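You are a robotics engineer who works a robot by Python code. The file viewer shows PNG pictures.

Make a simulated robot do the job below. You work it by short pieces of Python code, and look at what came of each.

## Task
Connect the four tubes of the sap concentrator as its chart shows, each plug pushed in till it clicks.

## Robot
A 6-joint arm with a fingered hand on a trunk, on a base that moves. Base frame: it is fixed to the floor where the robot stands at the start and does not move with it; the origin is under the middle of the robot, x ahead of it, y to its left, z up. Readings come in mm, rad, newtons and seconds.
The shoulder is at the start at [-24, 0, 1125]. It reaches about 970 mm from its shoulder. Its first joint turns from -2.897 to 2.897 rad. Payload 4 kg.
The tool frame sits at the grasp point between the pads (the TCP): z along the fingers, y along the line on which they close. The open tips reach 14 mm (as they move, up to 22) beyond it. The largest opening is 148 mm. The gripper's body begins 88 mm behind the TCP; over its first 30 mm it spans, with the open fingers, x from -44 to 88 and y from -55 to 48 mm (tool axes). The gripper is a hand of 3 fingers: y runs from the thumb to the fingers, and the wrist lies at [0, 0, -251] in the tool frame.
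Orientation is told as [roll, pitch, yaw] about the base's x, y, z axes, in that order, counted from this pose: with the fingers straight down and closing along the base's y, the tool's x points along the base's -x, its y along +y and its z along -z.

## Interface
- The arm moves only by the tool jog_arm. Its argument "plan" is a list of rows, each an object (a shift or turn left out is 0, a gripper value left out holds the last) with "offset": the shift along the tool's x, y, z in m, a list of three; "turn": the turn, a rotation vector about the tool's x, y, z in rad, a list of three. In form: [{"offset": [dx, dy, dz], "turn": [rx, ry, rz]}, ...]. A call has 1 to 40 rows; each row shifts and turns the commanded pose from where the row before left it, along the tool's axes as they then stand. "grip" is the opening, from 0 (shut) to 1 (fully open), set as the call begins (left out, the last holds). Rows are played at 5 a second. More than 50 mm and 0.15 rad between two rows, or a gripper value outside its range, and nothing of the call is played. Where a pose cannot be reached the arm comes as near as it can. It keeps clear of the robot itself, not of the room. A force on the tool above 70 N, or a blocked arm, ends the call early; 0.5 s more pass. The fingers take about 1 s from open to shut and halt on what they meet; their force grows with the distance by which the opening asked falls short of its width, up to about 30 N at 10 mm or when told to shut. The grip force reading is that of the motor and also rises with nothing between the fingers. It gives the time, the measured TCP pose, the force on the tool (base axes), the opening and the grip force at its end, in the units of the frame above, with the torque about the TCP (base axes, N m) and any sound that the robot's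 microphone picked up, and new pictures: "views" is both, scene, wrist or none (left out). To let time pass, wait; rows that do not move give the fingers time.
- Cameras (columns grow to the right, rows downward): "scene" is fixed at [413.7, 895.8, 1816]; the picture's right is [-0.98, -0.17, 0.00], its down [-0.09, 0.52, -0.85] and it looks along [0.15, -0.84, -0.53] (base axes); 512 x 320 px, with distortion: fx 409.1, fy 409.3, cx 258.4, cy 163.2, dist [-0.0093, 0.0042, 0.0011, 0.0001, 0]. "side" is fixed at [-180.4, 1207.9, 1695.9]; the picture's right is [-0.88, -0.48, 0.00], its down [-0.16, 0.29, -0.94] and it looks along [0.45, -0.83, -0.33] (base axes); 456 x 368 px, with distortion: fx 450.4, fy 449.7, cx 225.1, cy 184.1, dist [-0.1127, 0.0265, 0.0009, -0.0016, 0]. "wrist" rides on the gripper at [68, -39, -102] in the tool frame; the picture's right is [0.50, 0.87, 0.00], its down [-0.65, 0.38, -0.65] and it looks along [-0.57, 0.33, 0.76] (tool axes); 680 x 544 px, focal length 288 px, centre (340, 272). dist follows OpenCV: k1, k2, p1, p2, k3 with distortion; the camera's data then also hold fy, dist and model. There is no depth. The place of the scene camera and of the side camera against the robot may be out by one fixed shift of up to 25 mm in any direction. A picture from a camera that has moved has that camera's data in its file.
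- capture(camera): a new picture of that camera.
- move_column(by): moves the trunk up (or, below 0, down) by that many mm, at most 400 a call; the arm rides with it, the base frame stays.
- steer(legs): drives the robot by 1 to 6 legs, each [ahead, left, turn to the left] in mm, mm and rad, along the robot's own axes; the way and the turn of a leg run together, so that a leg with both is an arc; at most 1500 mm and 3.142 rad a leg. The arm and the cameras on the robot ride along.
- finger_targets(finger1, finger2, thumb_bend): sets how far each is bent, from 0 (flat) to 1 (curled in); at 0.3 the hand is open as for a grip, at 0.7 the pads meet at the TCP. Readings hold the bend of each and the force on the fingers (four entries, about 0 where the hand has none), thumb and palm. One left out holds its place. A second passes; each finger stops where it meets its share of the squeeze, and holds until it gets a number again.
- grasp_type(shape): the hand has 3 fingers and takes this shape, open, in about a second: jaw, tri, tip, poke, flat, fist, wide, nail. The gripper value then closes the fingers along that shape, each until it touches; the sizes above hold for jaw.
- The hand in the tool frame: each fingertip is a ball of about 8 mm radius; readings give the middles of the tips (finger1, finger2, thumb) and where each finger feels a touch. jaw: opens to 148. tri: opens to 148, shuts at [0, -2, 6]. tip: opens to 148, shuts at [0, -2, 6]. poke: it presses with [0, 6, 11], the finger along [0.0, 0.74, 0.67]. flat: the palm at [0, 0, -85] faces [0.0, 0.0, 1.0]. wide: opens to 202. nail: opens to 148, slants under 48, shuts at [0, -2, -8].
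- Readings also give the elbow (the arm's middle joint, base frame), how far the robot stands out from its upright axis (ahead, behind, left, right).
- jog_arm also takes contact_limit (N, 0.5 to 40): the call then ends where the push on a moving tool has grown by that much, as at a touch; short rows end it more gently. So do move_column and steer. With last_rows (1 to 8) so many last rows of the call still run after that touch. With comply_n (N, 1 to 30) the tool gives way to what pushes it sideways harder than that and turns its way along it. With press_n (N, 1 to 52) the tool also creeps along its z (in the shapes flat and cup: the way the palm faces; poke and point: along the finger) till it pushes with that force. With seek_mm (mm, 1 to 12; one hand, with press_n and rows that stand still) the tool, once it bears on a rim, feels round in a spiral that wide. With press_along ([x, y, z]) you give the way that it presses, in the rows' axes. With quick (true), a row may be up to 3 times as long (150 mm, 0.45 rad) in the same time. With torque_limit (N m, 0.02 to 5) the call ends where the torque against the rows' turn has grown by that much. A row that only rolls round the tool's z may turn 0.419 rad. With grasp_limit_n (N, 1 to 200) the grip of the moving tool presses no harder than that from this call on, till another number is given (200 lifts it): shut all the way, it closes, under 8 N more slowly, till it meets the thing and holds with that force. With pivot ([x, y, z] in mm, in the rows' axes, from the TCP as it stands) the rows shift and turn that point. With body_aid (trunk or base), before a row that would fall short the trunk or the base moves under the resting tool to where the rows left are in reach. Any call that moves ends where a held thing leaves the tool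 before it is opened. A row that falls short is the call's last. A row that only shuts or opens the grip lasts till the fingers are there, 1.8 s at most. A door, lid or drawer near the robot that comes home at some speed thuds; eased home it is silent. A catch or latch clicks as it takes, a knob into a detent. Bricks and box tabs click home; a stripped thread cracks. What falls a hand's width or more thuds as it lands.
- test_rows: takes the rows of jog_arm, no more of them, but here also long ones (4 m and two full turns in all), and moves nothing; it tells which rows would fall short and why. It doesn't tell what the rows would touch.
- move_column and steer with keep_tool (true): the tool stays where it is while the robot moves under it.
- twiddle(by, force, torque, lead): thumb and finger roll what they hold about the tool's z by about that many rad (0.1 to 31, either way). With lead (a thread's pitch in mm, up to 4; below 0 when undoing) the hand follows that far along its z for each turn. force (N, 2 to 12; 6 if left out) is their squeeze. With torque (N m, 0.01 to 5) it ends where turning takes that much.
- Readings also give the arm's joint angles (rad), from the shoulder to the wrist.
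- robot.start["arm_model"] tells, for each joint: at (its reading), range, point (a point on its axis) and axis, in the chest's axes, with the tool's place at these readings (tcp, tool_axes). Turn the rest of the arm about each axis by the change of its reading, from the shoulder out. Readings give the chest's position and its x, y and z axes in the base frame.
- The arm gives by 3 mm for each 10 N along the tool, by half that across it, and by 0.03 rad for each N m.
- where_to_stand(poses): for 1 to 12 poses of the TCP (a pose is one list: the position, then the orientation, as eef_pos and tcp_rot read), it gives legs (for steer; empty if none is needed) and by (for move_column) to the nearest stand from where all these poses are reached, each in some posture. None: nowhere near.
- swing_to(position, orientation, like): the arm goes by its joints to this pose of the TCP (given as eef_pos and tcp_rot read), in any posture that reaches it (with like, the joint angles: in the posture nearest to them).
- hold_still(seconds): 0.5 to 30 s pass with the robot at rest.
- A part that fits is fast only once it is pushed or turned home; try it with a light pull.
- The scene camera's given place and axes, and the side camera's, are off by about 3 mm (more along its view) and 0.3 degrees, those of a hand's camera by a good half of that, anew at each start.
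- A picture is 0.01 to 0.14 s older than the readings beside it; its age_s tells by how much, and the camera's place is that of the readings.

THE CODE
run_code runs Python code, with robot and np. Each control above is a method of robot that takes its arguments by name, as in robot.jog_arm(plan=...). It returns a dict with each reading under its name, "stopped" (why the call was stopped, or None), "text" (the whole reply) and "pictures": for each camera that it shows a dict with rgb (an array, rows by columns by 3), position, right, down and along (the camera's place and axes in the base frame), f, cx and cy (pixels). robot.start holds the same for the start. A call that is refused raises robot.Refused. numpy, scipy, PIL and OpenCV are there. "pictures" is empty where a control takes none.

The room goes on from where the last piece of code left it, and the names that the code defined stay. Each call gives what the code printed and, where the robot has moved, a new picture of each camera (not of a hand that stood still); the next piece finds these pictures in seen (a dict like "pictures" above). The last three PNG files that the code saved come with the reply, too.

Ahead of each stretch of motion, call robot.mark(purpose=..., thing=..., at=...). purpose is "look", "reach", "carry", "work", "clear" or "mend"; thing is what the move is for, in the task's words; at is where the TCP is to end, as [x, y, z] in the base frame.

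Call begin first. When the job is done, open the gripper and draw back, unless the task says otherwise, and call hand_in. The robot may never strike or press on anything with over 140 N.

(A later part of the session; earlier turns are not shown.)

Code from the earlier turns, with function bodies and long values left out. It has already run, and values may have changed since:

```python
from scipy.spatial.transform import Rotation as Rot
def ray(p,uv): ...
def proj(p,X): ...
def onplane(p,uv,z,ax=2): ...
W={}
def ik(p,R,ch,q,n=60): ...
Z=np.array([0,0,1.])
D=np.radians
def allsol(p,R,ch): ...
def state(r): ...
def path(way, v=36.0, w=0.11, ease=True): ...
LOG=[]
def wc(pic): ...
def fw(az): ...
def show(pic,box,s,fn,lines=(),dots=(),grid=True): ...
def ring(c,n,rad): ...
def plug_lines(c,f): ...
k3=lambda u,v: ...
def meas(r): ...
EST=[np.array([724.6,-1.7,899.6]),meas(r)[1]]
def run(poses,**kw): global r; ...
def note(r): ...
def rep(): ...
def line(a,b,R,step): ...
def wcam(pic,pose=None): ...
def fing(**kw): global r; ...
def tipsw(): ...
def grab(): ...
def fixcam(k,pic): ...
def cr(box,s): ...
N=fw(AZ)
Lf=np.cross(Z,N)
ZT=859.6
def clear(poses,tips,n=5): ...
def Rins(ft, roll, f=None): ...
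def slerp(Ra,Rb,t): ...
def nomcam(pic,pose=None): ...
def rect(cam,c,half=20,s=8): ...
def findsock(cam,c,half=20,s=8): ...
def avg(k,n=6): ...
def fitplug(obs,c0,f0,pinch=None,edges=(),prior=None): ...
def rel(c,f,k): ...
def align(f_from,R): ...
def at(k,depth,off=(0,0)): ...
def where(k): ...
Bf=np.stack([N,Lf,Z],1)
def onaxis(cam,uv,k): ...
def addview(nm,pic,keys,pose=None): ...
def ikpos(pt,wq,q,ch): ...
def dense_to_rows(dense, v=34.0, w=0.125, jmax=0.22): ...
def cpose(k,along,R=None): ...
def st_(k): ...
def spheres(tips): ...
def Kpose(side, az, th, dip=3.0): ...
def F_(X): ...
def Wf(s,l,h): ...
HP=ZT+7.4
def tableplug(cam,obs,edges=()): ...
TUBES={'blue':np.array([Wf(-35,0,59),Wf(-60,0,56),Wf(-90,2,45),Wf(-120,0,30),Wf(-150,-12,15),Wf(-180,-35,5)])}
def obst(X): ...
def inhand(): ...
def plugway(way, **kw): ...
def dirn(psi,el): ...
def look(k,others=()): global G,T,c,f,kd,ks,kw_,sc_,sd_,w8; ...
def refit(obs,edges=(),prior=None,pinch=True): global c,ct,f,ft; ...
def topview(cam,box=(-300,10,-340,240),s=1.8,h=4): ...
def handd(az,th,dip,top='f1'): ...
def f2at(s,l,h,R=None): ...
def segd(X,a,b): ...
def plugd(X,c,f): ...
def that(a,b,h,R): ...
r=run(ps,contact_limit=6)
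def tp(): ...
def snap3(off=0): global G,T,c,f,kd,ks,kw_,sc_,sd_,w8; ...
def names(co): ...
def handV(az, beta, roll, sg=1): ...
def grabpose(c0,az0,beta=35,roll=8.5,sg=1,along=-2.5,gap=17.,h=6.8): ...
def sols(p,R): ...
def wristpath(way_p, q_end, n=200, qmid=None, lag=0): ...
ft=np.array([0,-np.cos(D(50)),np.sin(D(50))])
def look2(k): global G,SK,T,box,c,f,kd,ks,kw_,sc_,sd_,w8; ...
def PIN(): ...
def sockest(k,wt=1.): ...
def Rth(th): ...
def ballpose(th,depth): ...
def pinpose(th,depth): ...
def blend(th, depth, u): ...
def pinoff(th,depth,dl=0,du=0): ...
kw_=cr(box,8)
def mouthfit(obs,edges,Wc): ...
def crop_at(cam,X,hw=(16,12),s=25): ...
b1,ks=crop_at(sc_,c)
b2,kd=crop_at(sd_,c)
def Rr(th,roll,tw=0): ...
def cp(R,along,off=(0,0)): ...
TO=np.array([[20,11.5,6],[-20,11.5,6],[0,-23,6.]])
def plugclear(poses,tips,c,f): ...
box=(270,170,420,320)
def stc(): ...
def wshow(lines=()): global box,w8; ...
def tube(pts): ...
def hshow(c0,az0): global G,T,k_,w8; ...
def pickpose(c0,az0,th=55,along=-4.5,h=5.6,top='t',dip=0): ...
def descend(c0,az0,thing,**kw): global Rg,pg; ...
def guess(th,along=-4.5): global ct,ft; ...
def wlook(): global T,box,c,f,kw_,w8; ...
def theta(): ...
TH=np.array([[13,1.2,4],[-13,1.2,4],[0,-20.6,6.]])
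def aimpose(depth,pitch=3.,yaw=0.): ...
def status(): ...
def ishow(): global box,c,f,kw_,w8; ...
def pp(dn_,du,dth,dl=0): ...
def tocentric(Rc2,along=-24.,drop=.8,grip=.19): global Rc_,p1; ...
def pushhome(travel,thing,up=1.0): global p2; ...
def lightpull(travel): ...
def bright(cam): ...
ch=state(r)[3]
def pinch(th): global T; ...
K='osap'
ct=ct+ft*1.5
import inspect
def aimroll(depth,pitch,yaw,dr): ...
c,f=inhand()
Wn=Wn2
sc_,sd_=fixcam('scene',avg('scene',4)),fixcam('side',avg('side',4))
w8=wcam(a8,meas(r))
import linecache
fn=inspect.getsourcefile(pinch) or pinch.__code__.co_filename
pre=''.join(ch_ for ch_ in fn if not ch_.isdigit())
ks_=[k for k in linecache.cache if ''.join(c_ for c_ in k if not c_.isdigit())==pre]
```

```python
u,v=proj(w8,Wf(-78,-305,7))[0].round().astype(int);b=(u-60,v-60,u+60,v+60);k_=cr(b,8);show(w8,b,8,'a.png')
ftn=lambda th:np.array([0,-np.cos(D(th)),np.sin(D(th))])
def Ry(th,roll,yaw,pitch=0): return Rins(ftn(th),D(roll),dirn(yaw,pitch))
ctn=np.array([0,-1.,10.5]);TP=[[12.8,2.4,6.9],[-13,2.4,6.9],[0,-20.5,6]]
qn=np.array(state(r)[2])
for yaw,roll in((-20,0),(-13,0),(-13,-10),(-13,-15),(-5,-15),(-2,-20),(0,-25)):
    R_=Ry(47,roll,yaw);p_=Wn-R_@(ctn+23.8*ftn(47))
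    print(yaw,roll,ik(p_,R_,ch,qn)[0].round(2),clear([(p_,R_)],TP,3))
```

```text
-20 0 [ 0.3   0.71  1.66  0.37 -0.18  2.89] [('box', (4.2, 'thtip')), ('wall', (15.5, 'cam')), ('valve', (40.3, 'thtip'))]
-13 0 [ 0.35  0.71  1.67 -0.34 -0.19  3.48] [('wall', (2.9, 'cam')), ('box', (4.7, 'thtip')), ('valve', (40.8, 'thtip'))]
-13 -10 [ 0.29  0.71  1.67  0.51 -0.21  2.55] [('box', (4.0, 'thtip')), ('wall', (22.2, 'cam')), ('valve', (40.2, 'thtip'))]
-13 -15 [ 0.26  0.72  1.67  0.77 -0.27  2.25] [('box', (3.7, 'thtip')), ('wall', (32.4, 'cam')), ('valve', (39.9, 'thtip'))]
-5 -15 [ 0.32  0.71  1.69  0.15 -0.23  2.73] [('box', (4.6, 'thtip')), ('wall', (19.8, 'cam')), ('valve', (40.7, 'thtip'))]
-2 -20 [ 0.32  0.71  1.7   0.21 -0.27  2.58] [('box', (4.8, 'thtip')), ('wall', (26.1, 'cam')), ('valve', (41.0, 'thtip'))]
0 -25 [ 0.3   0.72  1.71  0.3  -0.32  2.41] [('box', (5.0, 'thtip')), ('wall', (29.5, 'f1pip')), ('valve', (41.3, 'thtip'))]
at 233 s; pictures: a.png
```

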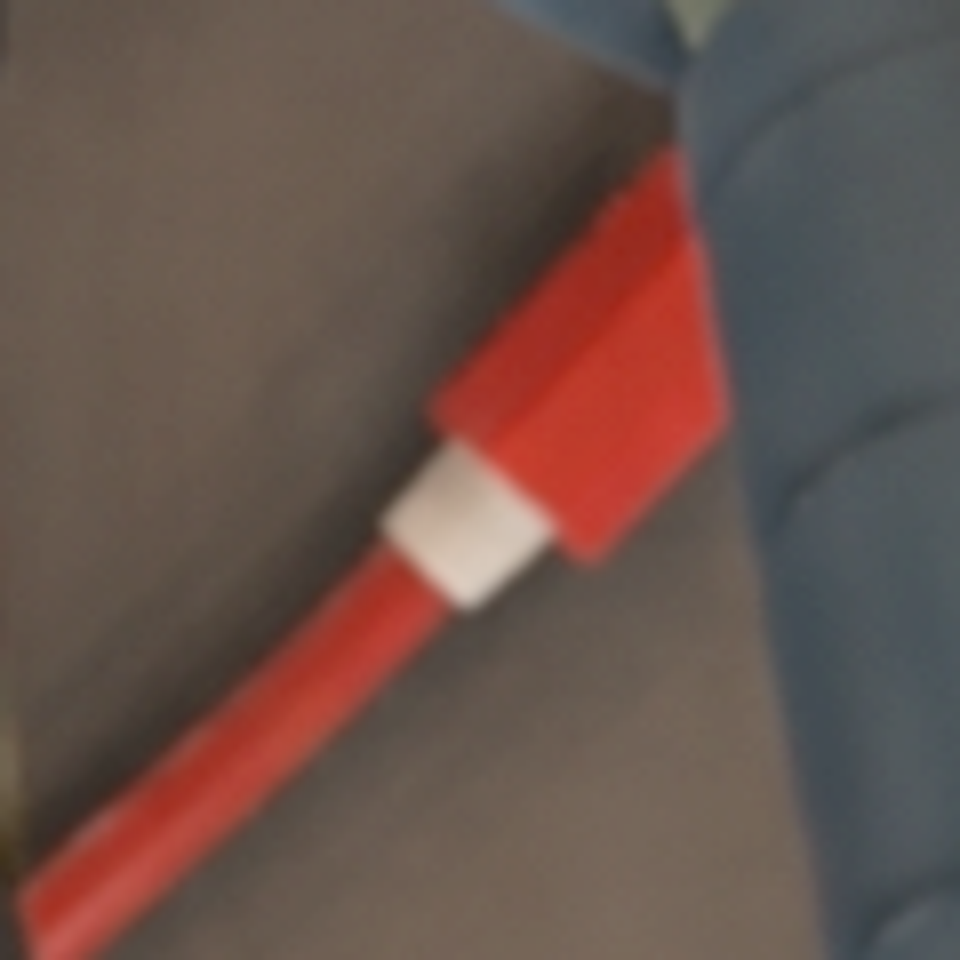

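```python
print(F_(w8['position']))
A=onplane(w8,k_(510,487),HP);B=onplane(w8,k_(426,567),HP);Ct=onplane(w8,k_(60,940),ZT+4)
print(F_(A),F_(B),F_(Ct))
c0,az0=tableplug(w8,[(k_(510,487),'rear'),(k_(426,567),'collar')][::1],[(k_(428,410),7.7),(k_(665,150),7.7),(k_(595,565),7.7),(k_(727,425),7.7)])
print(TUBES['blue'][::4].shape,[F_(x).round(0) for x in TUBES['blue'][::4]])
pg,Rg=pickpose(c0,az0,th=55,h=4.4);ph=pg+Z*24
print([x.round(2) for x in allsol(ph,Rg,ch)])
print(clear([(pg,Rg)],TH,6))
```

```text
[ -76.11 -307.6   185.68]
[ -78.94 -306.77    7.4 ] [ -81.73 -298.77    7.4 ] [ -95.87 -262.04    4.  ]
plug [ -73.92 -318.68    7.4 ] heading off the panel normal -67.5 res [-0.2  -0.01  0.63  0.41 -0.32  0.3   0.04  0.3   0.39]
(7, 3) [array([-34.,   0.,  59.]), array([-101.,  -12.,   48.]), array([-146.,  -59.,   26.]), array([-172., -123.,   10.]), array([-172., -192.,    4.]), array([-153., -258.,    4.]), array([-121., -320.,    7.])]
[array([ 0.11,  0.87,  1.49, -1.46,  0.83, -0.83]), array([ 0.11,  0.87,  1.49,  1.69, -0.83,  2.31])]
[('tube blue', (1.3, 'f1pip')), ('table', (3.8, 'f2tip')), ('wall', (30.7, 'thtip')), ('box', (41.0, 'f2pip')), ('tube yel', (60.9, 'palm')), ('valve', (83.2, 'f2mid'))]
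at 233 s; pictures: none, as the robot has not moved
```

```python
EST[:]=meas(r)
pg,Rg=pickpose(c0,az0,th=51,h=4.4);ph=pg+Z*24
qe=[x for x in allsol(ph,Rg,ch) if x[4]<0][0];print(qe.round(2))
pa=EST[0]
dense=wristpath(([pa,pa-N*22+Lf*4+Z*1,(pa+ph)/2-N*18+Lf*3+Z*8,ph],[0,.2,.6,1]),qe[3:])
poses=dense_to_rows(dense);print(len(poses),np.linalg.norm(poses[-1][0]-ph),Rot.from_matrix(poses[-1][1].T@Rg).magnitude())
print(clear(poses,TO,6))
for p_,R_ in poses: print(F_(p_).round(0),clear([(p_,R_)],TO,2))
```

```text
[ 0.13  0.85  1.47  1.78 -0.78  2.21]
15 0.003148212814993313 0.0017392304746435055
[('box', (8.2, 'thtip')), ('tube blue', (16.2, 'f1dip')), ('table', (18.2, 'f1tip')), ('wall', (20.3, 'f1pip')), ('valve', (45.3, 'thtip')), ('tube yel', (79.9, 'f2prox'))]
[ -35. -292.   65.] [('box', (8.2, 'thtip')), ('wall', (20.3, 'f1pip'))]
[ -43. -290.   66.] [('box', (15.0, 'thtip')), ('wall', (24.5, 'f1pip'))]
[ -51. -289.   66.] [('box', (23.1, 'thtip')), ('wall', (29.9, 'f1pip'))]
[ -57. -290.   66.] [('box', (28.7, 'thtip')), ('wall', (34.1, 'f1pip'))]
[ -62. -292.   65.] [('box', (33.5, 'thtip')), ('table', (36.2, 'f2dip'))]
[ -66. -294.   64.] [('table', (35.8, 'f2dip')), ('box', (37.9, 'thtip'))]
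[ -69. -297.   63.] [('table', (35.2, 'f2dip')), ('box', (41.6, 'thtip'))]
[ -71. -300.   61.] [('table', (34.3, 'f2tip')), ('wall', (42.6, 'f1tip'))]
[ -72. -302.   59.] [('table', (33.1, 'f2tip')), ('tube blue', (39.0, 'f1dip'))]
[ -74. -305.   56.] [('table', (31.1, 'f2tip')), ('tube blue', (34.5, 'f1dip'))]
[ -75. -307.   53.] [('table', (28.4, 'f2tip')), ('tube blue', (29.7, 'f1dip'))]
[ -75. -310.   49.] [('tube blue', (24.9, 'f1dip')), ('table', (25.3, 'f2tip'))]
[ -76. -312.   45.] [('tube blue', (20.4, 'f1dip')), ('table', (22.0, 'f2tip'))]
[ -76. -314.   42.] [('tube blue', (17.5, 'f1dip')), ('table', (19.5, 'f2tip'))]
[ -76. -315.   40.] [('tube blue', (16.2, 'f1dip')), ('table', (18.2, 'f1tip'))]
at 233 s; pictures: none, as the robot has not moved
```

```python
robot.mark(purpose='mend',thing='red tube plug',at=[float(x) for x in ph])
run(poses,grip=.2);tp();hshow(c0,az0)
```

```text
[[-95.1, -320.9, 25.5], [-57.4, -305.7, 26.3], [-67.3, -333.3, 53.3]] [-0.4, 0.3, 0.5] [0.62, 0.62, 0.62] [0.0, 0.0, 0.1, 0.0, 0.0, 0.2] [[20.7, 11.5, 6.0], [-19.9, 10.7, 6.0], [-0.2, -24.0, 5.8]] []
at 236 s; pictures: scene, wrist, side, a.png
```

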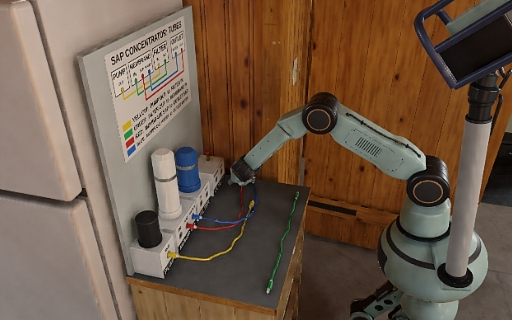

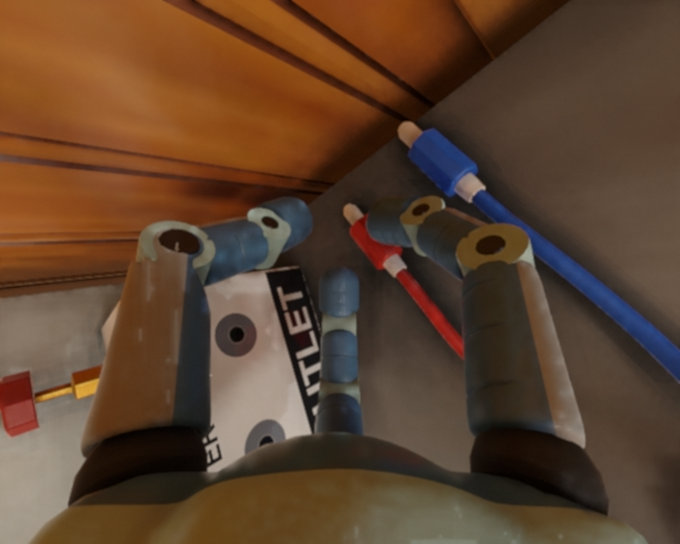

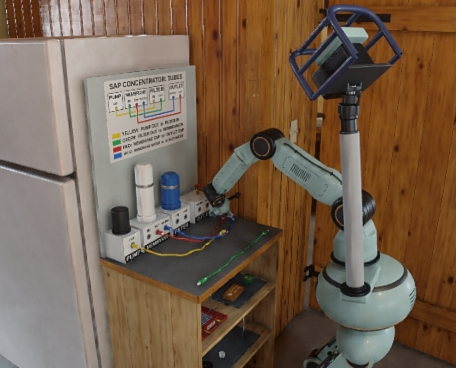

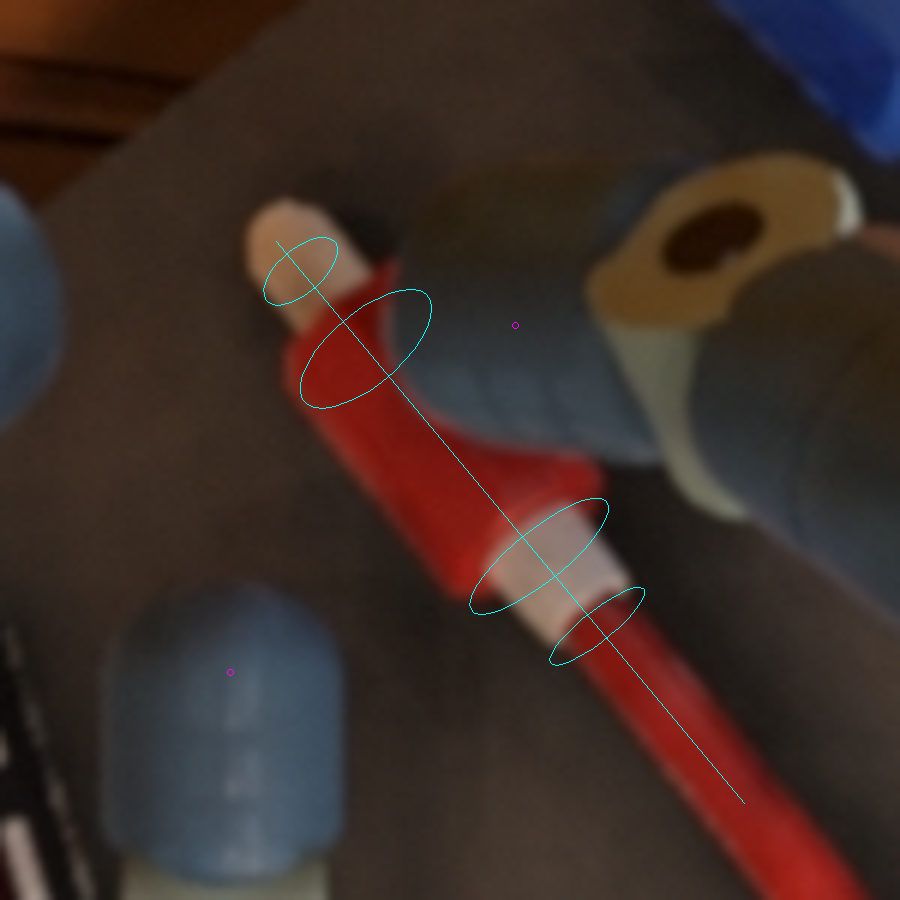

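```python
c0,az0=tableplug(w8,[(k_(290,243),'ball'),(k_(526,532),'rear'),(k_(595,615),'collar')],[(k_(286,378),7.7),(k_(455,595),7.7),(k_(603,475),7.7)])
a8=avg('wrist',4);a8['rgb']=np.clip((a8['rgb']/255.)**.7*300,0,255).astype(np.uint8);wb=wcam(a8)
b=(390,110,500,220);kb=cr(b,9);show(wb,b,9,'a.png')
```

```text
plug [ -73.82 -320.87    7.4 ] heading off the panel normal -68.3 res [ 0.76  0.88  0.46  0.63 -1.24 -1.17  0.25  0.29  0.22  0.91]
wrist 0.8209766075547866
at 236 s; pictures: a.png
```

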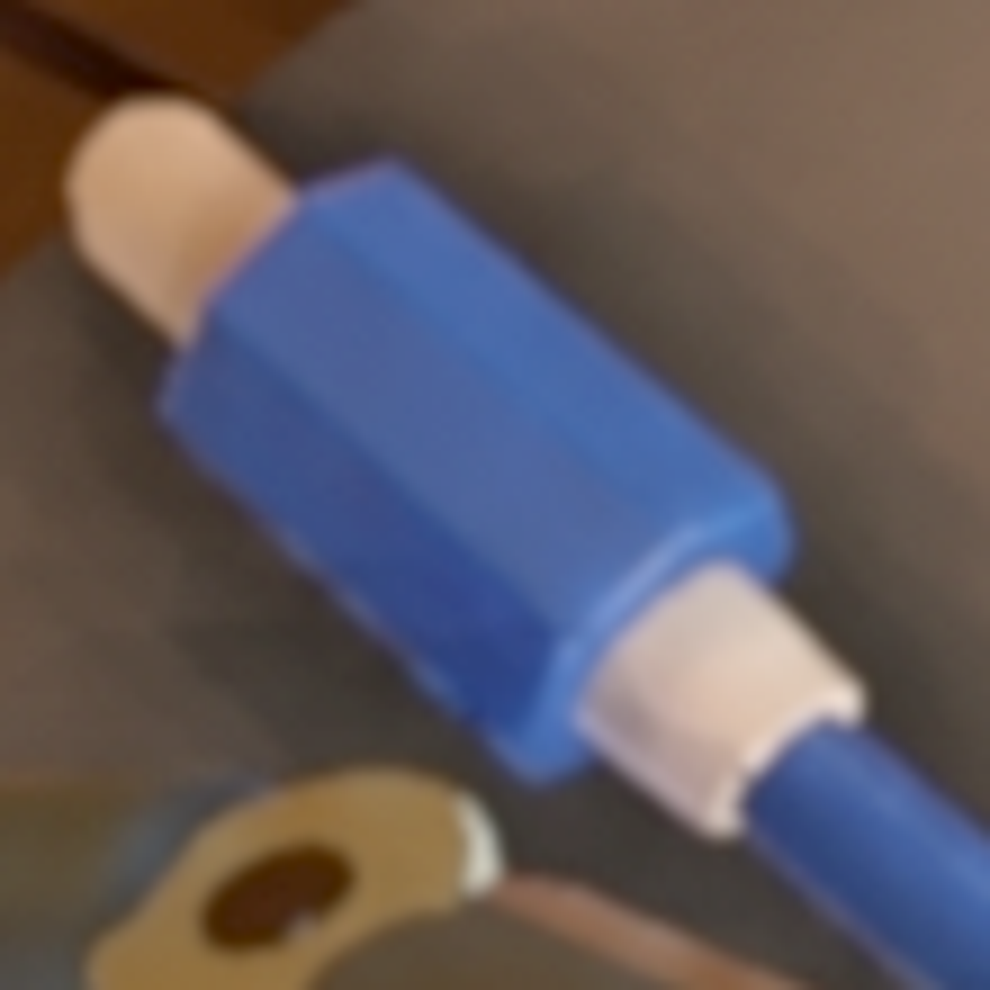

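```python
descend(c0,az0,'red tube plug',th=50,h=3.6,along=-4.0);print(r['touch'],r['moment'])
```

```text
[[-90.9, -321.3, 8.3], [-58.7, -308.2, 7.8], [-68.4, -332.4, 28.4]] [0.0, 0.2, 6.4] [0.64, 0.64, 0.63] [3.1, 3.3, 0.1, 0.0, 0.0, 0.0] [[16.5, 7.4, 5.3], [-18.2, 7.9, 5.3], [-0.3, -20.0, 6.6]] ['touch: [[20.4, 15.7, 10.2], [-20.0, 14.9, 10.3], -]']
along [-5.95 -6.15 12.76] across [ 15.99 -18.71  -0.77]
[[20.4, 15.7, 10.2], [-20.0, 14.9, 10.3], None] [0.07, 0.03, -0.01]
at 238 s; pictures: scene, wrist, side
```

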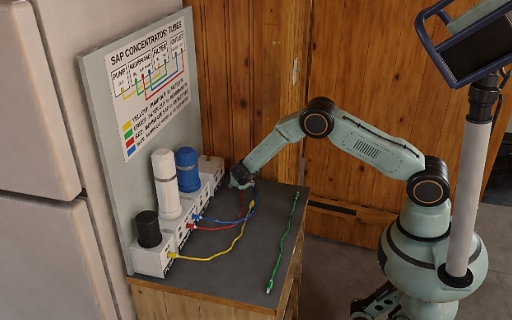

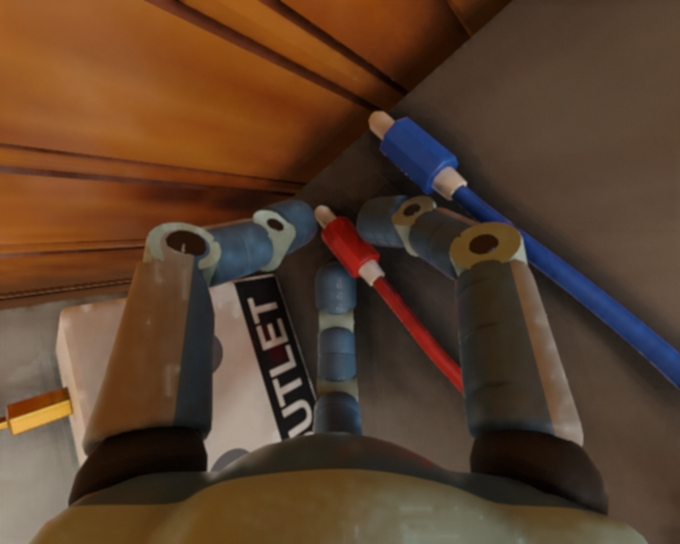

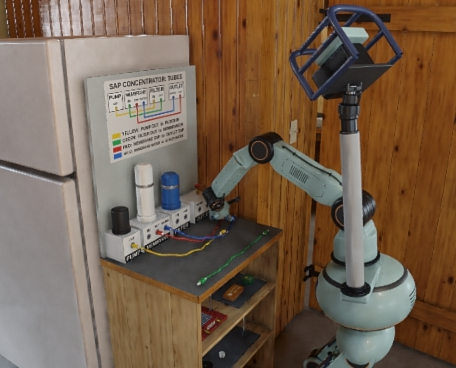

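```python
fing(finger1=.70,finger2=.70);tp()
if r['fingertips'][0][0]-r['fingertips'][1][0]>26:
    fing(finger1=.76,finger2=.76);tp();T=tipsw();guess(49);wlook()
```

```text
[[-87.1, -323.3, 8.0], [-61.7, -313.9, 8.1], [-68.4, -332.3, 28.4]] [-1.9, 1.7, 6.1] [0.66, 0.66, 0.63] [6.7, 6.4, 0.0, 0.1, 0.1, 0.0] [[13.8, 5.4, 8.1], [-13.3, 4.9, 8.4], [-0.3, -20.0, 6.6]] ['mean force: [-0.58, 1.51, 5.65]', 'touch: [[8.5, 6.9, 11.3], [-9.4, 6.8, 10.7], -]']
[[-87.4, -326.3, 8.6], [-61.2, -314.9, 9.2], [-68.2, -333.6, 25.5]] [0.5, 0.2, 0.3] [0.67, 0.68, 0.63] [9.8, 9.8, 0.1, 0.1, 0.1, 0.1] [[14.9, 1.9, 7.0], [-13.7, 2.0, 5.7], [-0.3, -20.0, 6.6]] ['mean force: [-0.06, 0.72, 1.7]', 'touch: [[8.0, 2.4, 7.4], [-8.3, 2.1, 6.0], -]']
wrist 5.7553687283737025
at 240 s; pictures: scene, wrist, side, a.png
```

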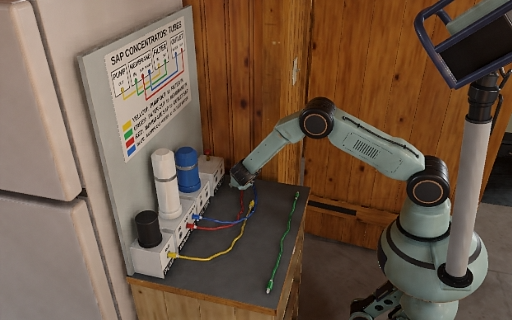

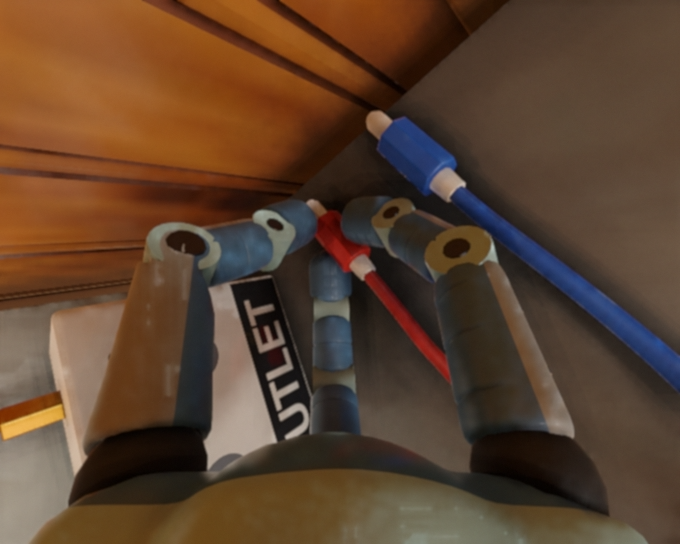

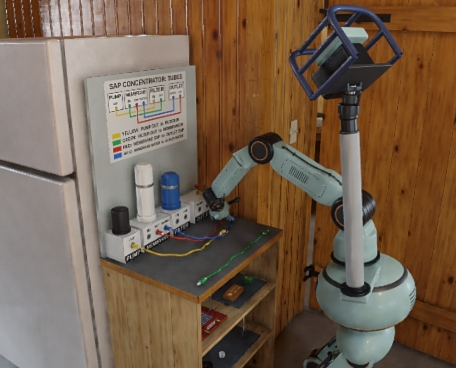

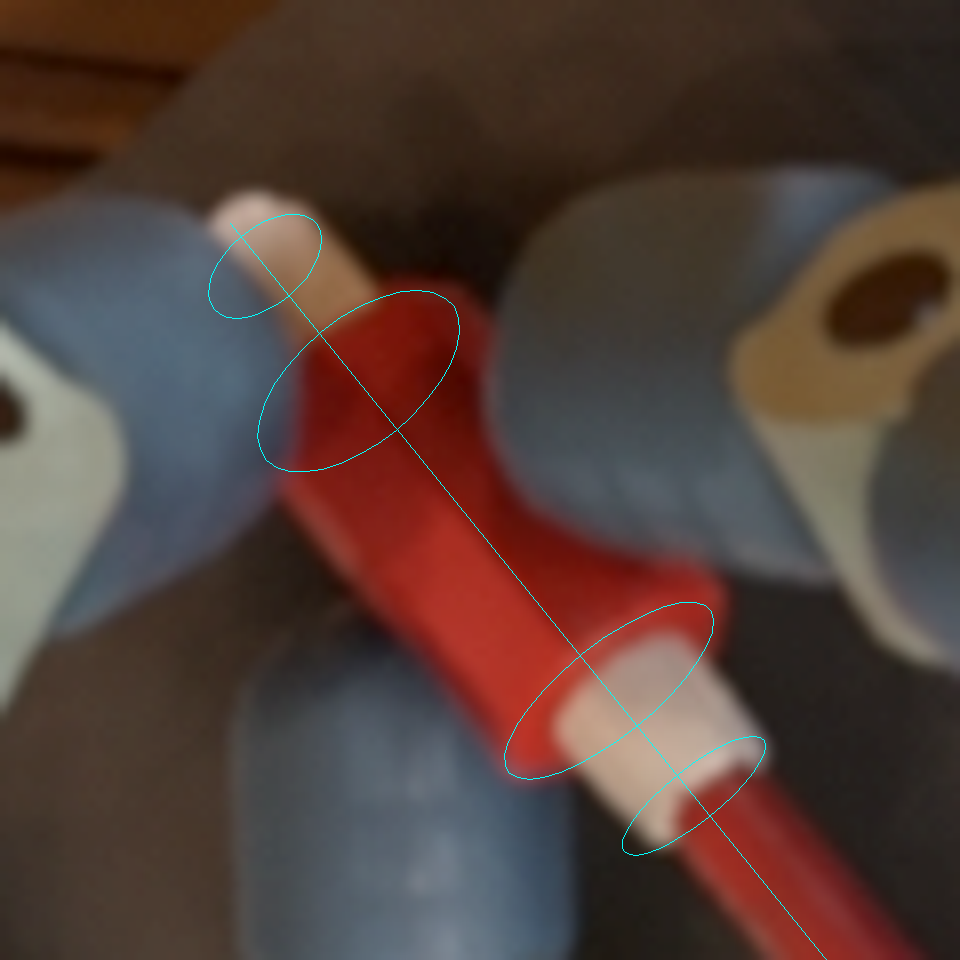

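```python
refit([(w8,kw_(270,245),'ball',.7),(w8,kw_(622,675),'rear',1.),(w8,kw_(712,797),'collar',1.)],
      edges=[(w8,kw_(283,490),7.7,.3),(w8,kw_(510,772),7.7,.3),(w8,kw_(725,590),7.7,.3),(w8,kw_(478,300),7.7,.3)],prior=(2,.08))
print(F_(c),theta())
Pm=np.array([0,2.,6.5]);Rg_=Ry(47,-14,-14)
fd=dirn(-19,0);pe=Wn-N*4.2-fd*(11+23.8+4.5)-Rg_@Pm
qe=[x for x in allsol(pe,Rg_,ch) if x[4]<0][0];print(qe.round(2))
pa=EST[0]
dense=wristpath(([pa,pa+Z*13+Lf*2,(pa+pe)/2+Z*10-N*8,pe],[0,.18,.6,1]),qe[3:])
poses=dense_to_rows(dense,v=20,w=.1);print(len(poses),np.linalg.norm(poses[-1][0]-pe),Rot.from_matrix(poses[-1][1].T@Rg_).magnitude())
for p_,R_ in poses:
    f_=R_@ft;print(F_(p_+R_@(ct+28*ft)).round(0),'yaw %.0f pitch %.0f roll %.0f'%(np.degrees(np.arctan2(f_@Lf,f_@N)),np.degrees(np.arcsin(f_[2])),np.degrees(np.arcsin(R_[2,0]))),clear([(p_,R_)],r['fingertips'],2))
```

```text
plug [ 742.64 -463.15  868.58] az -74.2 el 3.2 sd [0.68 0.37 0.87] [0.98 1.42] res [-0.79  0.71 -0.31  1.15 -0.51 -0.51  1.06 -0.02 -0.06 -0.27  0.94 -0.61  0.18  0.12 -0.32 -0.19 -0.09  0.3  -0.48]
tool [ 0.95 -0.67 10.34] [ 0.02 -0.68  0.73] along [-4.35 -4.98] off-chord 0.4
[ -73.03 -325.41    8.98] 46.81677788145633
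[ 0.26  0.69  1.72  0.73 -0.29  2.33]
12 0.0003973245285217995 0.0017419446316447387
[ -62. -351.   13.] yaw -68 pitch 3 roll 1 [('table', (2.8, 'f1tip')), ('tube blue', (3.5, 'f1mid'))]
[ -60. -350.   19.] yaw -64 pitch 4 roll 2 [('tube blue', (7.8, 'f1mid')), ('table', (8.1, 'f2tip'))]
[ -57. -347.   25.] yaw -59 pitch 4 roll 3 [('tube blue', (13.9, 'f1mid')), ('table', (14.1, 'f2tip'))]
[ -54. -342.   31.] yaw -53 pitch 4 roll 4 [('table', (19.3, 'f2tip')), ('tube blue', (19.7, 'f1dip'))]
[ -50. -337.   36.] yaw -48 pitch 4 roll 6 [('table', (24.1, 'f2tip')), ('tube blue', (25.8, 'f1dip'))]
[ -45. -330.   40.] yaw -42 pitch 4 roll 7 [('table', (28.6, 'f2tip')), ('tube blue', (31.9, 'f1mid'))]
[ -40. -323.   45.] yaw -37 pitch 3 roll 8 [('table', (32.7, 'f2tip')), ('tube blue', (38.0, 'f1mid'))]
[ -35. -316.   48.] yaw -32 pitch 3 roll 10 [('table', (36.6, 'f2tip')), ('box', (39.2, 'thtip'))]
[ -28. -309.   52.] yaw -26 pitch 2 roll 11 [('box', (33.1, 'thtip')), ('wall', (38.2, 'cam'))]
[ -20. -301.   55.] yaw -21 pitch 1 roll 12 [('box', (25.7, 'thtip')), ('wall', (37.8, 'cam'))]
[ -13. -295.   57.] yaw -17 pitch 1 roll 13 [('box', (19.9, 'thtip')), ('wall', (38.2, 'cam'))]
[ -10. -293.   58.] yaw -15 pitch 1 roll 14 [('box', (17.0, 'thtip')), ('wall', (38.6, 'cam'))]
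at 240 s; pictures: none, as the robot has not moved
```

```python
robot.mark(purpose='carry',thing='red tube plug',at=[float(x) for x in pe])
run(poses);tp();look2('osap')
```

```text
[[-45.0, -296.3, 60.0], [-38.9, -270.3, 55.9], [-26.0, -283.1, 74.1]] [0.9, 0.0, 0.0] [0.67, 0.68, 0.63] [10.3, 10.2, 0.0, 0.0, 0.0, 0.1] [[13.2, 3.5, 7.6], [-13.7, 2.0, 5.7], [-0.3, -20.0, 6.6]] ['touch: [[8.8, 2.6, 7.2], [-8.8, 2.6, 6.4], -]']
wrist 9.155567870530565
osap None None
scene 0.8201212565104167
side 0.8268556922196796
at 244 s; pictures: scene, wrist, side, a.png, b.png, c.png
```

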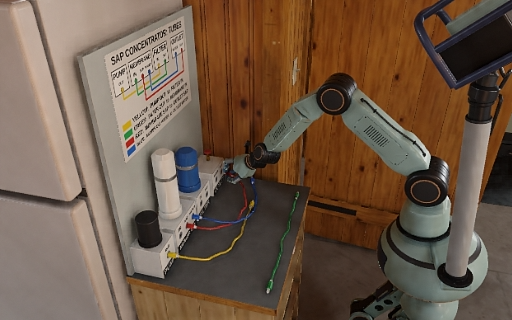

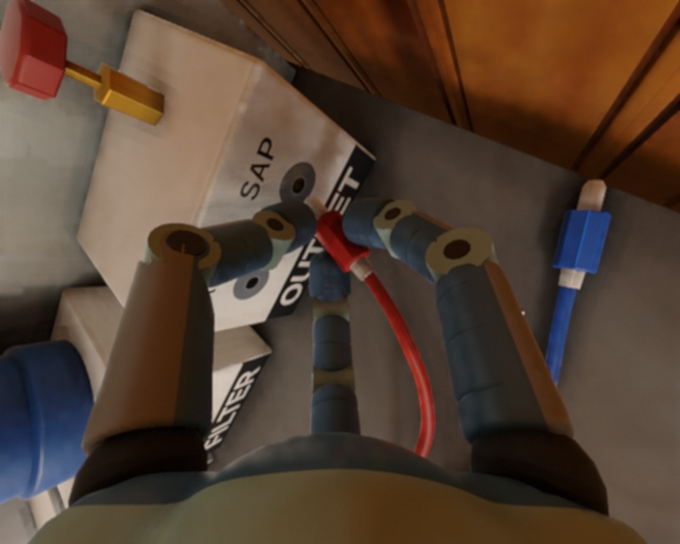

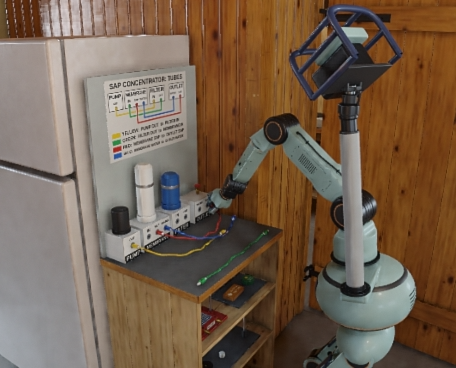

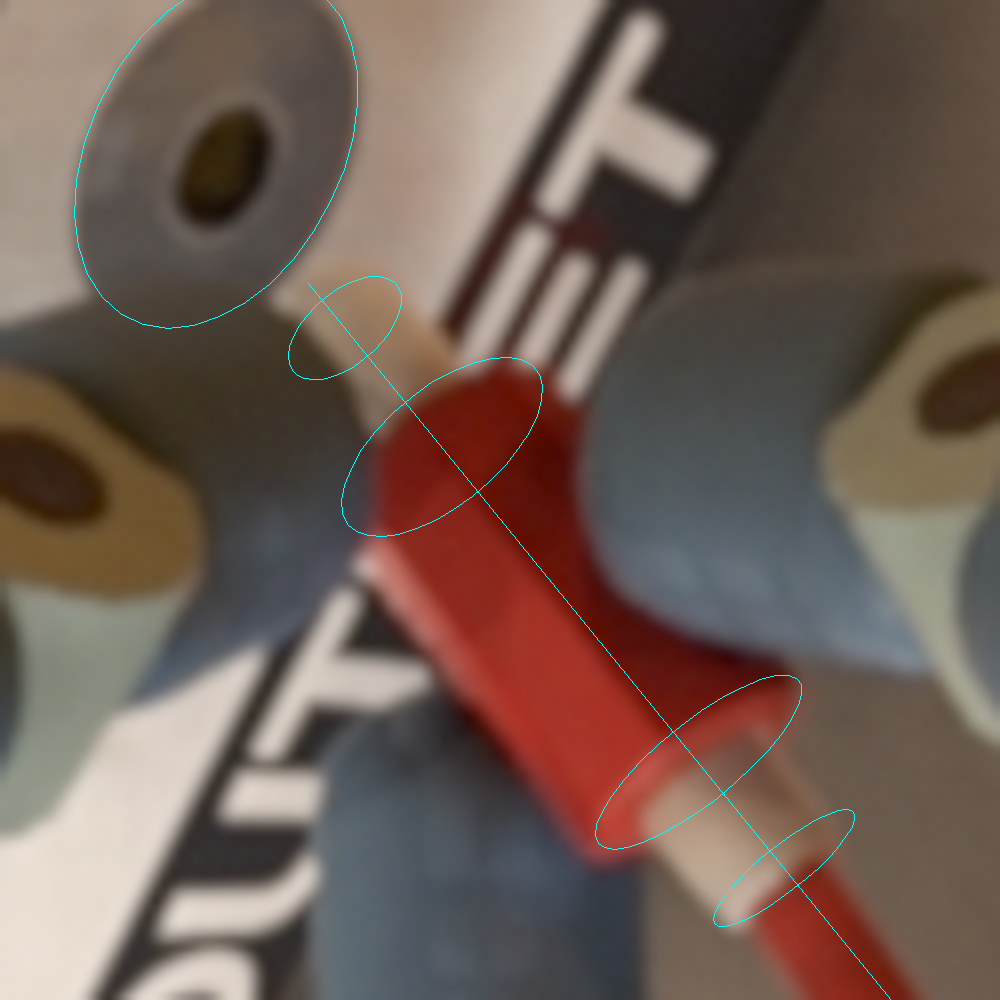

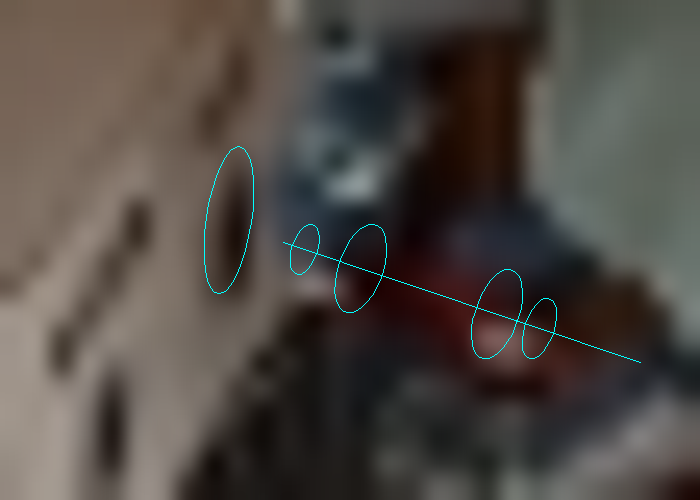

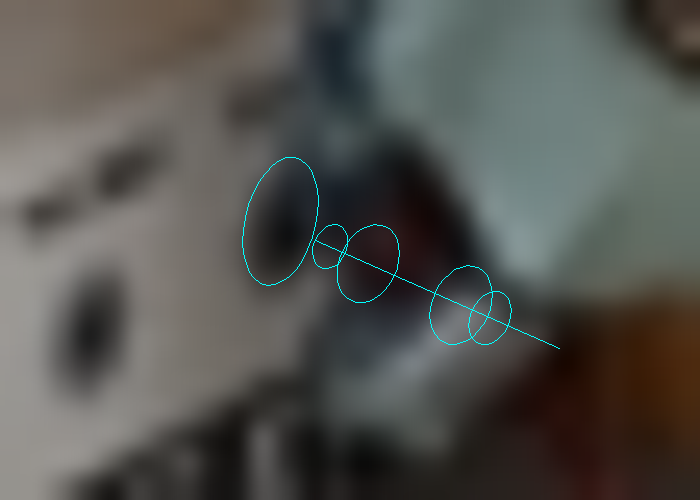

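```python
refit([(w8,kw_(345,315),'ball',.9),(w8,kw_(450,445),'front',1.2),(w8,kw_(697,770),'rear',1.),(w8,kw_(778,880),'collar',1.),(sc_,ks(310,290),'ball',1.),(sc_,ks(503,345),'cm',1.),(sd_,kd(465,315),'cm',1.)],
      edges=[(w8,kw_(362,572),7.7,.3),(w8,kw_(590,855),7.7,.3),(w8,kw_(805,680),7.7,.3),(w8,kw_(560,385),7.7,.3)],prior=(1.5,.06))
rel(c,f,K);print(theta())
o,d=ray(w8,kw_(224,166));Wn3=o+d*((W[K]-o)@d);print((Wn3-W[K])@Bf,(Wn-W[K])@Bf)
f_m,R_m=f.copy(),EST[1].copy()
qn=np.array(state(r)[2])
for a in((-2.5,0,-8,-3),(4,0,-4,-5),(8.5,0,0,-7)):
    pa=aimroll(*a);print(a,clear([pa],r['fingertips'],3),ik(pa[0],pa[1],ch,qn)[0].round(2))
```

```text
plug [ 781.76 -425.8   917.15] az -21.1 el 2.3 sd [0.47 0.21 0.81] [0.73 1.61] res [-0.35  1.08 -0.98  0.21 -0.28 -0.18  0.47 -0.18 -0.24 -1.72  0.44 -0.68  0.25  0.08  1.3  -0.61  0.24 -0.27  0.88 -0.35  0.24  0.27  0.27  0.16 -0.29  0.39
 -0.51]
tool [ 0.5  -0.63 10.78] [ 0.05 -0.7   0.71] along [-4.43 -5.84] off-chord 0.5
tip: depth -10.3 left 3.4 up 0.3 | yaw -16.6 pitch 2.3
45.454626361039566
[-0.28  0.47 -0.18] [-0.36  0.65 -0.1 ]
(-2.5, 0, -8, -3) [('box', (10.2, 'thtip')), ('wall', (26.0, 'cam')), ('valve', (46.5, 'thtip'))] [ 0.31  0.7   1.69  0.42 -0.2   2.45]
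(4, 0, -4, -5) [('box', (4.2, 'thtip')), ('wall', (24.5, 'cam')), ('valve', (40.4, 'thtip'))] [ 0.32  0.71  1.67  0.23 -0.19  2.56]
(8.5, 0, 0, -7) [('box', (0.2, 'thtip')), ('wall', (23.3, 'cam')), ('valve', (36.4, 'thtip'))] [ 0.33  0.72  1.66  0.02 -0.2   2.68]
at 244 s; pictures: none, as the robot has not moved
```

```python
Wn=(Wn+Wn3)/2
goal=aimroll(-1.5,-.5,-6,-4)
poses=path([tuple(EST),goal],v=4,w=.055)
robot.mark(purpose='carry',thing='red tube plug',at=[float(x) for x in goal[0]])
run(poses+[poses[-1]],contact_limit=3);status();ishow()
```

```text
ball: depth -2.0 left -0.3 up 0.4 F [0.16 0.51 0.4 ] [10.2, 10.3, 0.0, 0.0, 0.0, 0.0] [[12.6, 4.1, 7.2], [-13.0, 1.0, 5.7], [-0.3, -20.0, 6.6]] ['touch: [[8.4, 3.4, 7.4], [-7.8, 1.7, 5.4], -]']
wrist 4.399930615628604
at 245 s; pictures: scene, wrist, side, a.png
```

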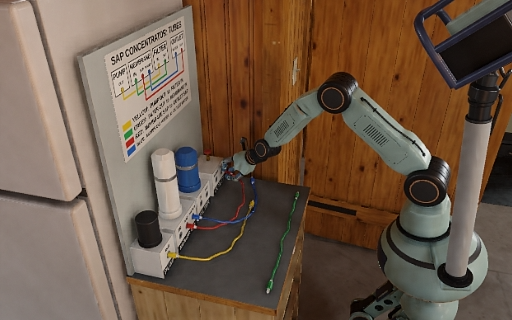

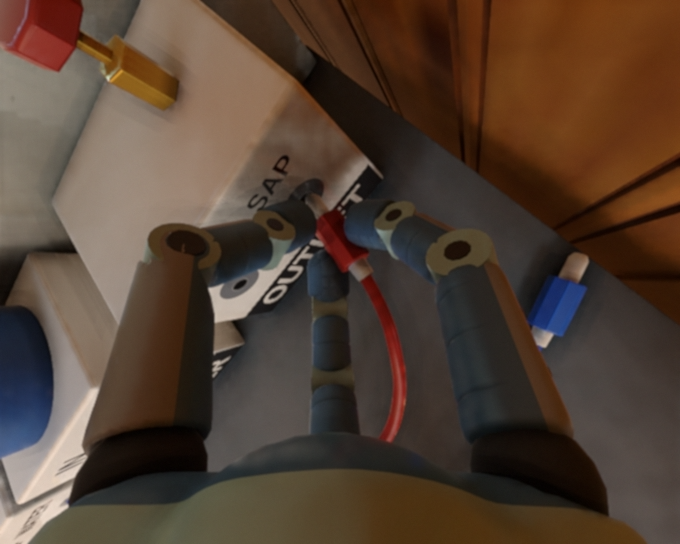

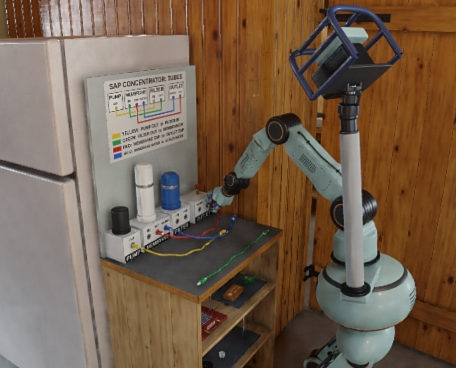

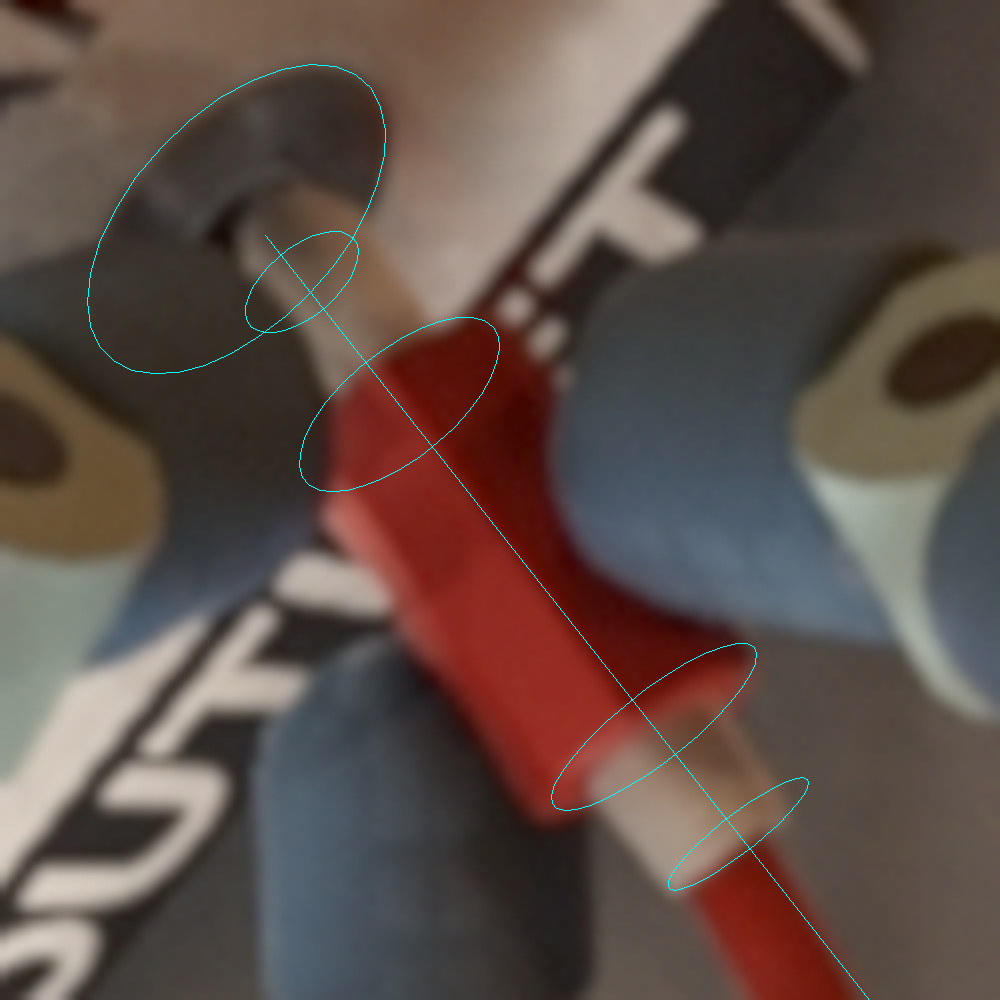

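```python
pm=meas(r);dlt=pm[0]-EST[0];print(dlt);c,f=pm[0]+pm[1]@ct,pm[1]@ft;Ek=list(EST);EST[:]=pm;T=tipsw()
refit([(w8,kw_(303,252),'ball',.9),(w8,kw_(645,738),'rear',1.),(w8,kw_(728,842),'collar',1.)],
      edges=[(w8,kw_(322,520),7.7,.3),(w8,kw_(540,822),7.7,.3),(w8,kw_(757,650),7.7,.3),(w8,kw_(520,335),7.7,.3)],prior=(.8,.035))
rel(c,f,K);print(theta());B=(c+23.8*f-Wn)@Bf;print('ball',B+[4.2,0,0])
show(w8,box,8,'a.png',plug_lines(c,f)+[ring(Wn,N,11.5),ring(Wn,N,3.8)])
```

```text
[-0.39 -0.17  0.21]
plug [ 788.25 -435.12  918.97] az -13.0 el 1.2 sd [0.34 0.18 0.62] [0.62 1.42] res [-0.15  1.42 -0.19 -0.99 -0.16  0.26  0.62 -0.05 -0.02 -0.    0.73 -0.09  0.17  0.53  0.38 -0.13  0.71  1.28 -0.8 ]
tool [ 0.74 -1.22 10.63] [ 0.11 -0.71  0.7 ] along [-4.32 -7.07] off-chord 0.3
tip: depth -2.2 left -1.5 up 1.5 | yaw -8.5 pitch 1.2
44.722000933365564
ball [-1.85 -1.42  1.59]
at 245 s; pictures: a.png
```

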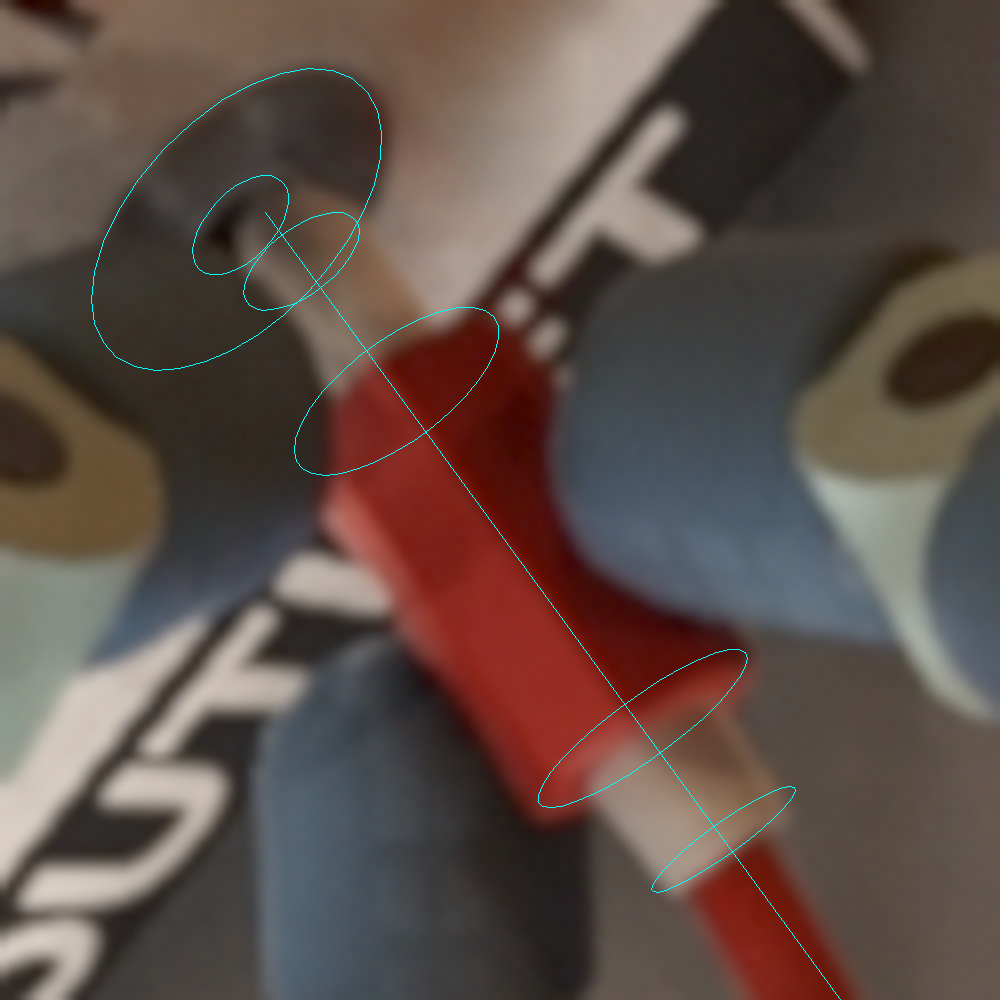

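```python
f_m,R_m=f.copy(),EST[1].copy()
offs=-Lf*.3+Z*.4
poses=[]
for a in((-1,.6,-8,0),(.8,0,-7,-.5),(2.4,-.5,-5.5,-1),(3.6,-1,-3.5,-1.5),(4.6,-1,-1.5,-2),(5.8,-1,0,-2.5),(7.2,-1,.5,-3),(8.6,-1,.5,-3)):
    p_,R_=aimroll(*a);poses.append((p_+offs,R_))
print(clear(poses,r['fingertips'],3),ik(poses[-1][0],poses[-1][1],ch,np.array(state(r)[2]))[0].round(2))
robot.mark(purpose='work',thing='red tube plug',at=[float(x) for x in poses[-1][0]])
run(poses,contact_limit=4);status();ishow()
```

```text
[('box', (0.1, 'thtip')), ('wall', (19.4, 'cam')), ('valve', (36.3, 'thtip'))] [ 0.35  0.71  1.63 -0.32 -0.13  2.96]
ball: depth 5.2 left 0.9 up -0.1 F [-2.78  0.88  0.9 ] [9.6, 10.6, 0.1, 0.0, 0.0, 0.0] [[11.8, 5.0, 7.0], [-13.8, 0.3, 5.8], [-0.3, -20.0, 6.6]] ['touch: [[7.6, 3.5, 6.4], [-9.2, 2.1, 6.1], -]', "stopped in row 8: the force on the tool changed by as much as was asked; the commanded pose now lies on the row's line, as far along as the tool got"]
wrist 4.162458549596309
at 247 s; pictures: scene, wrist, side, a.png
```

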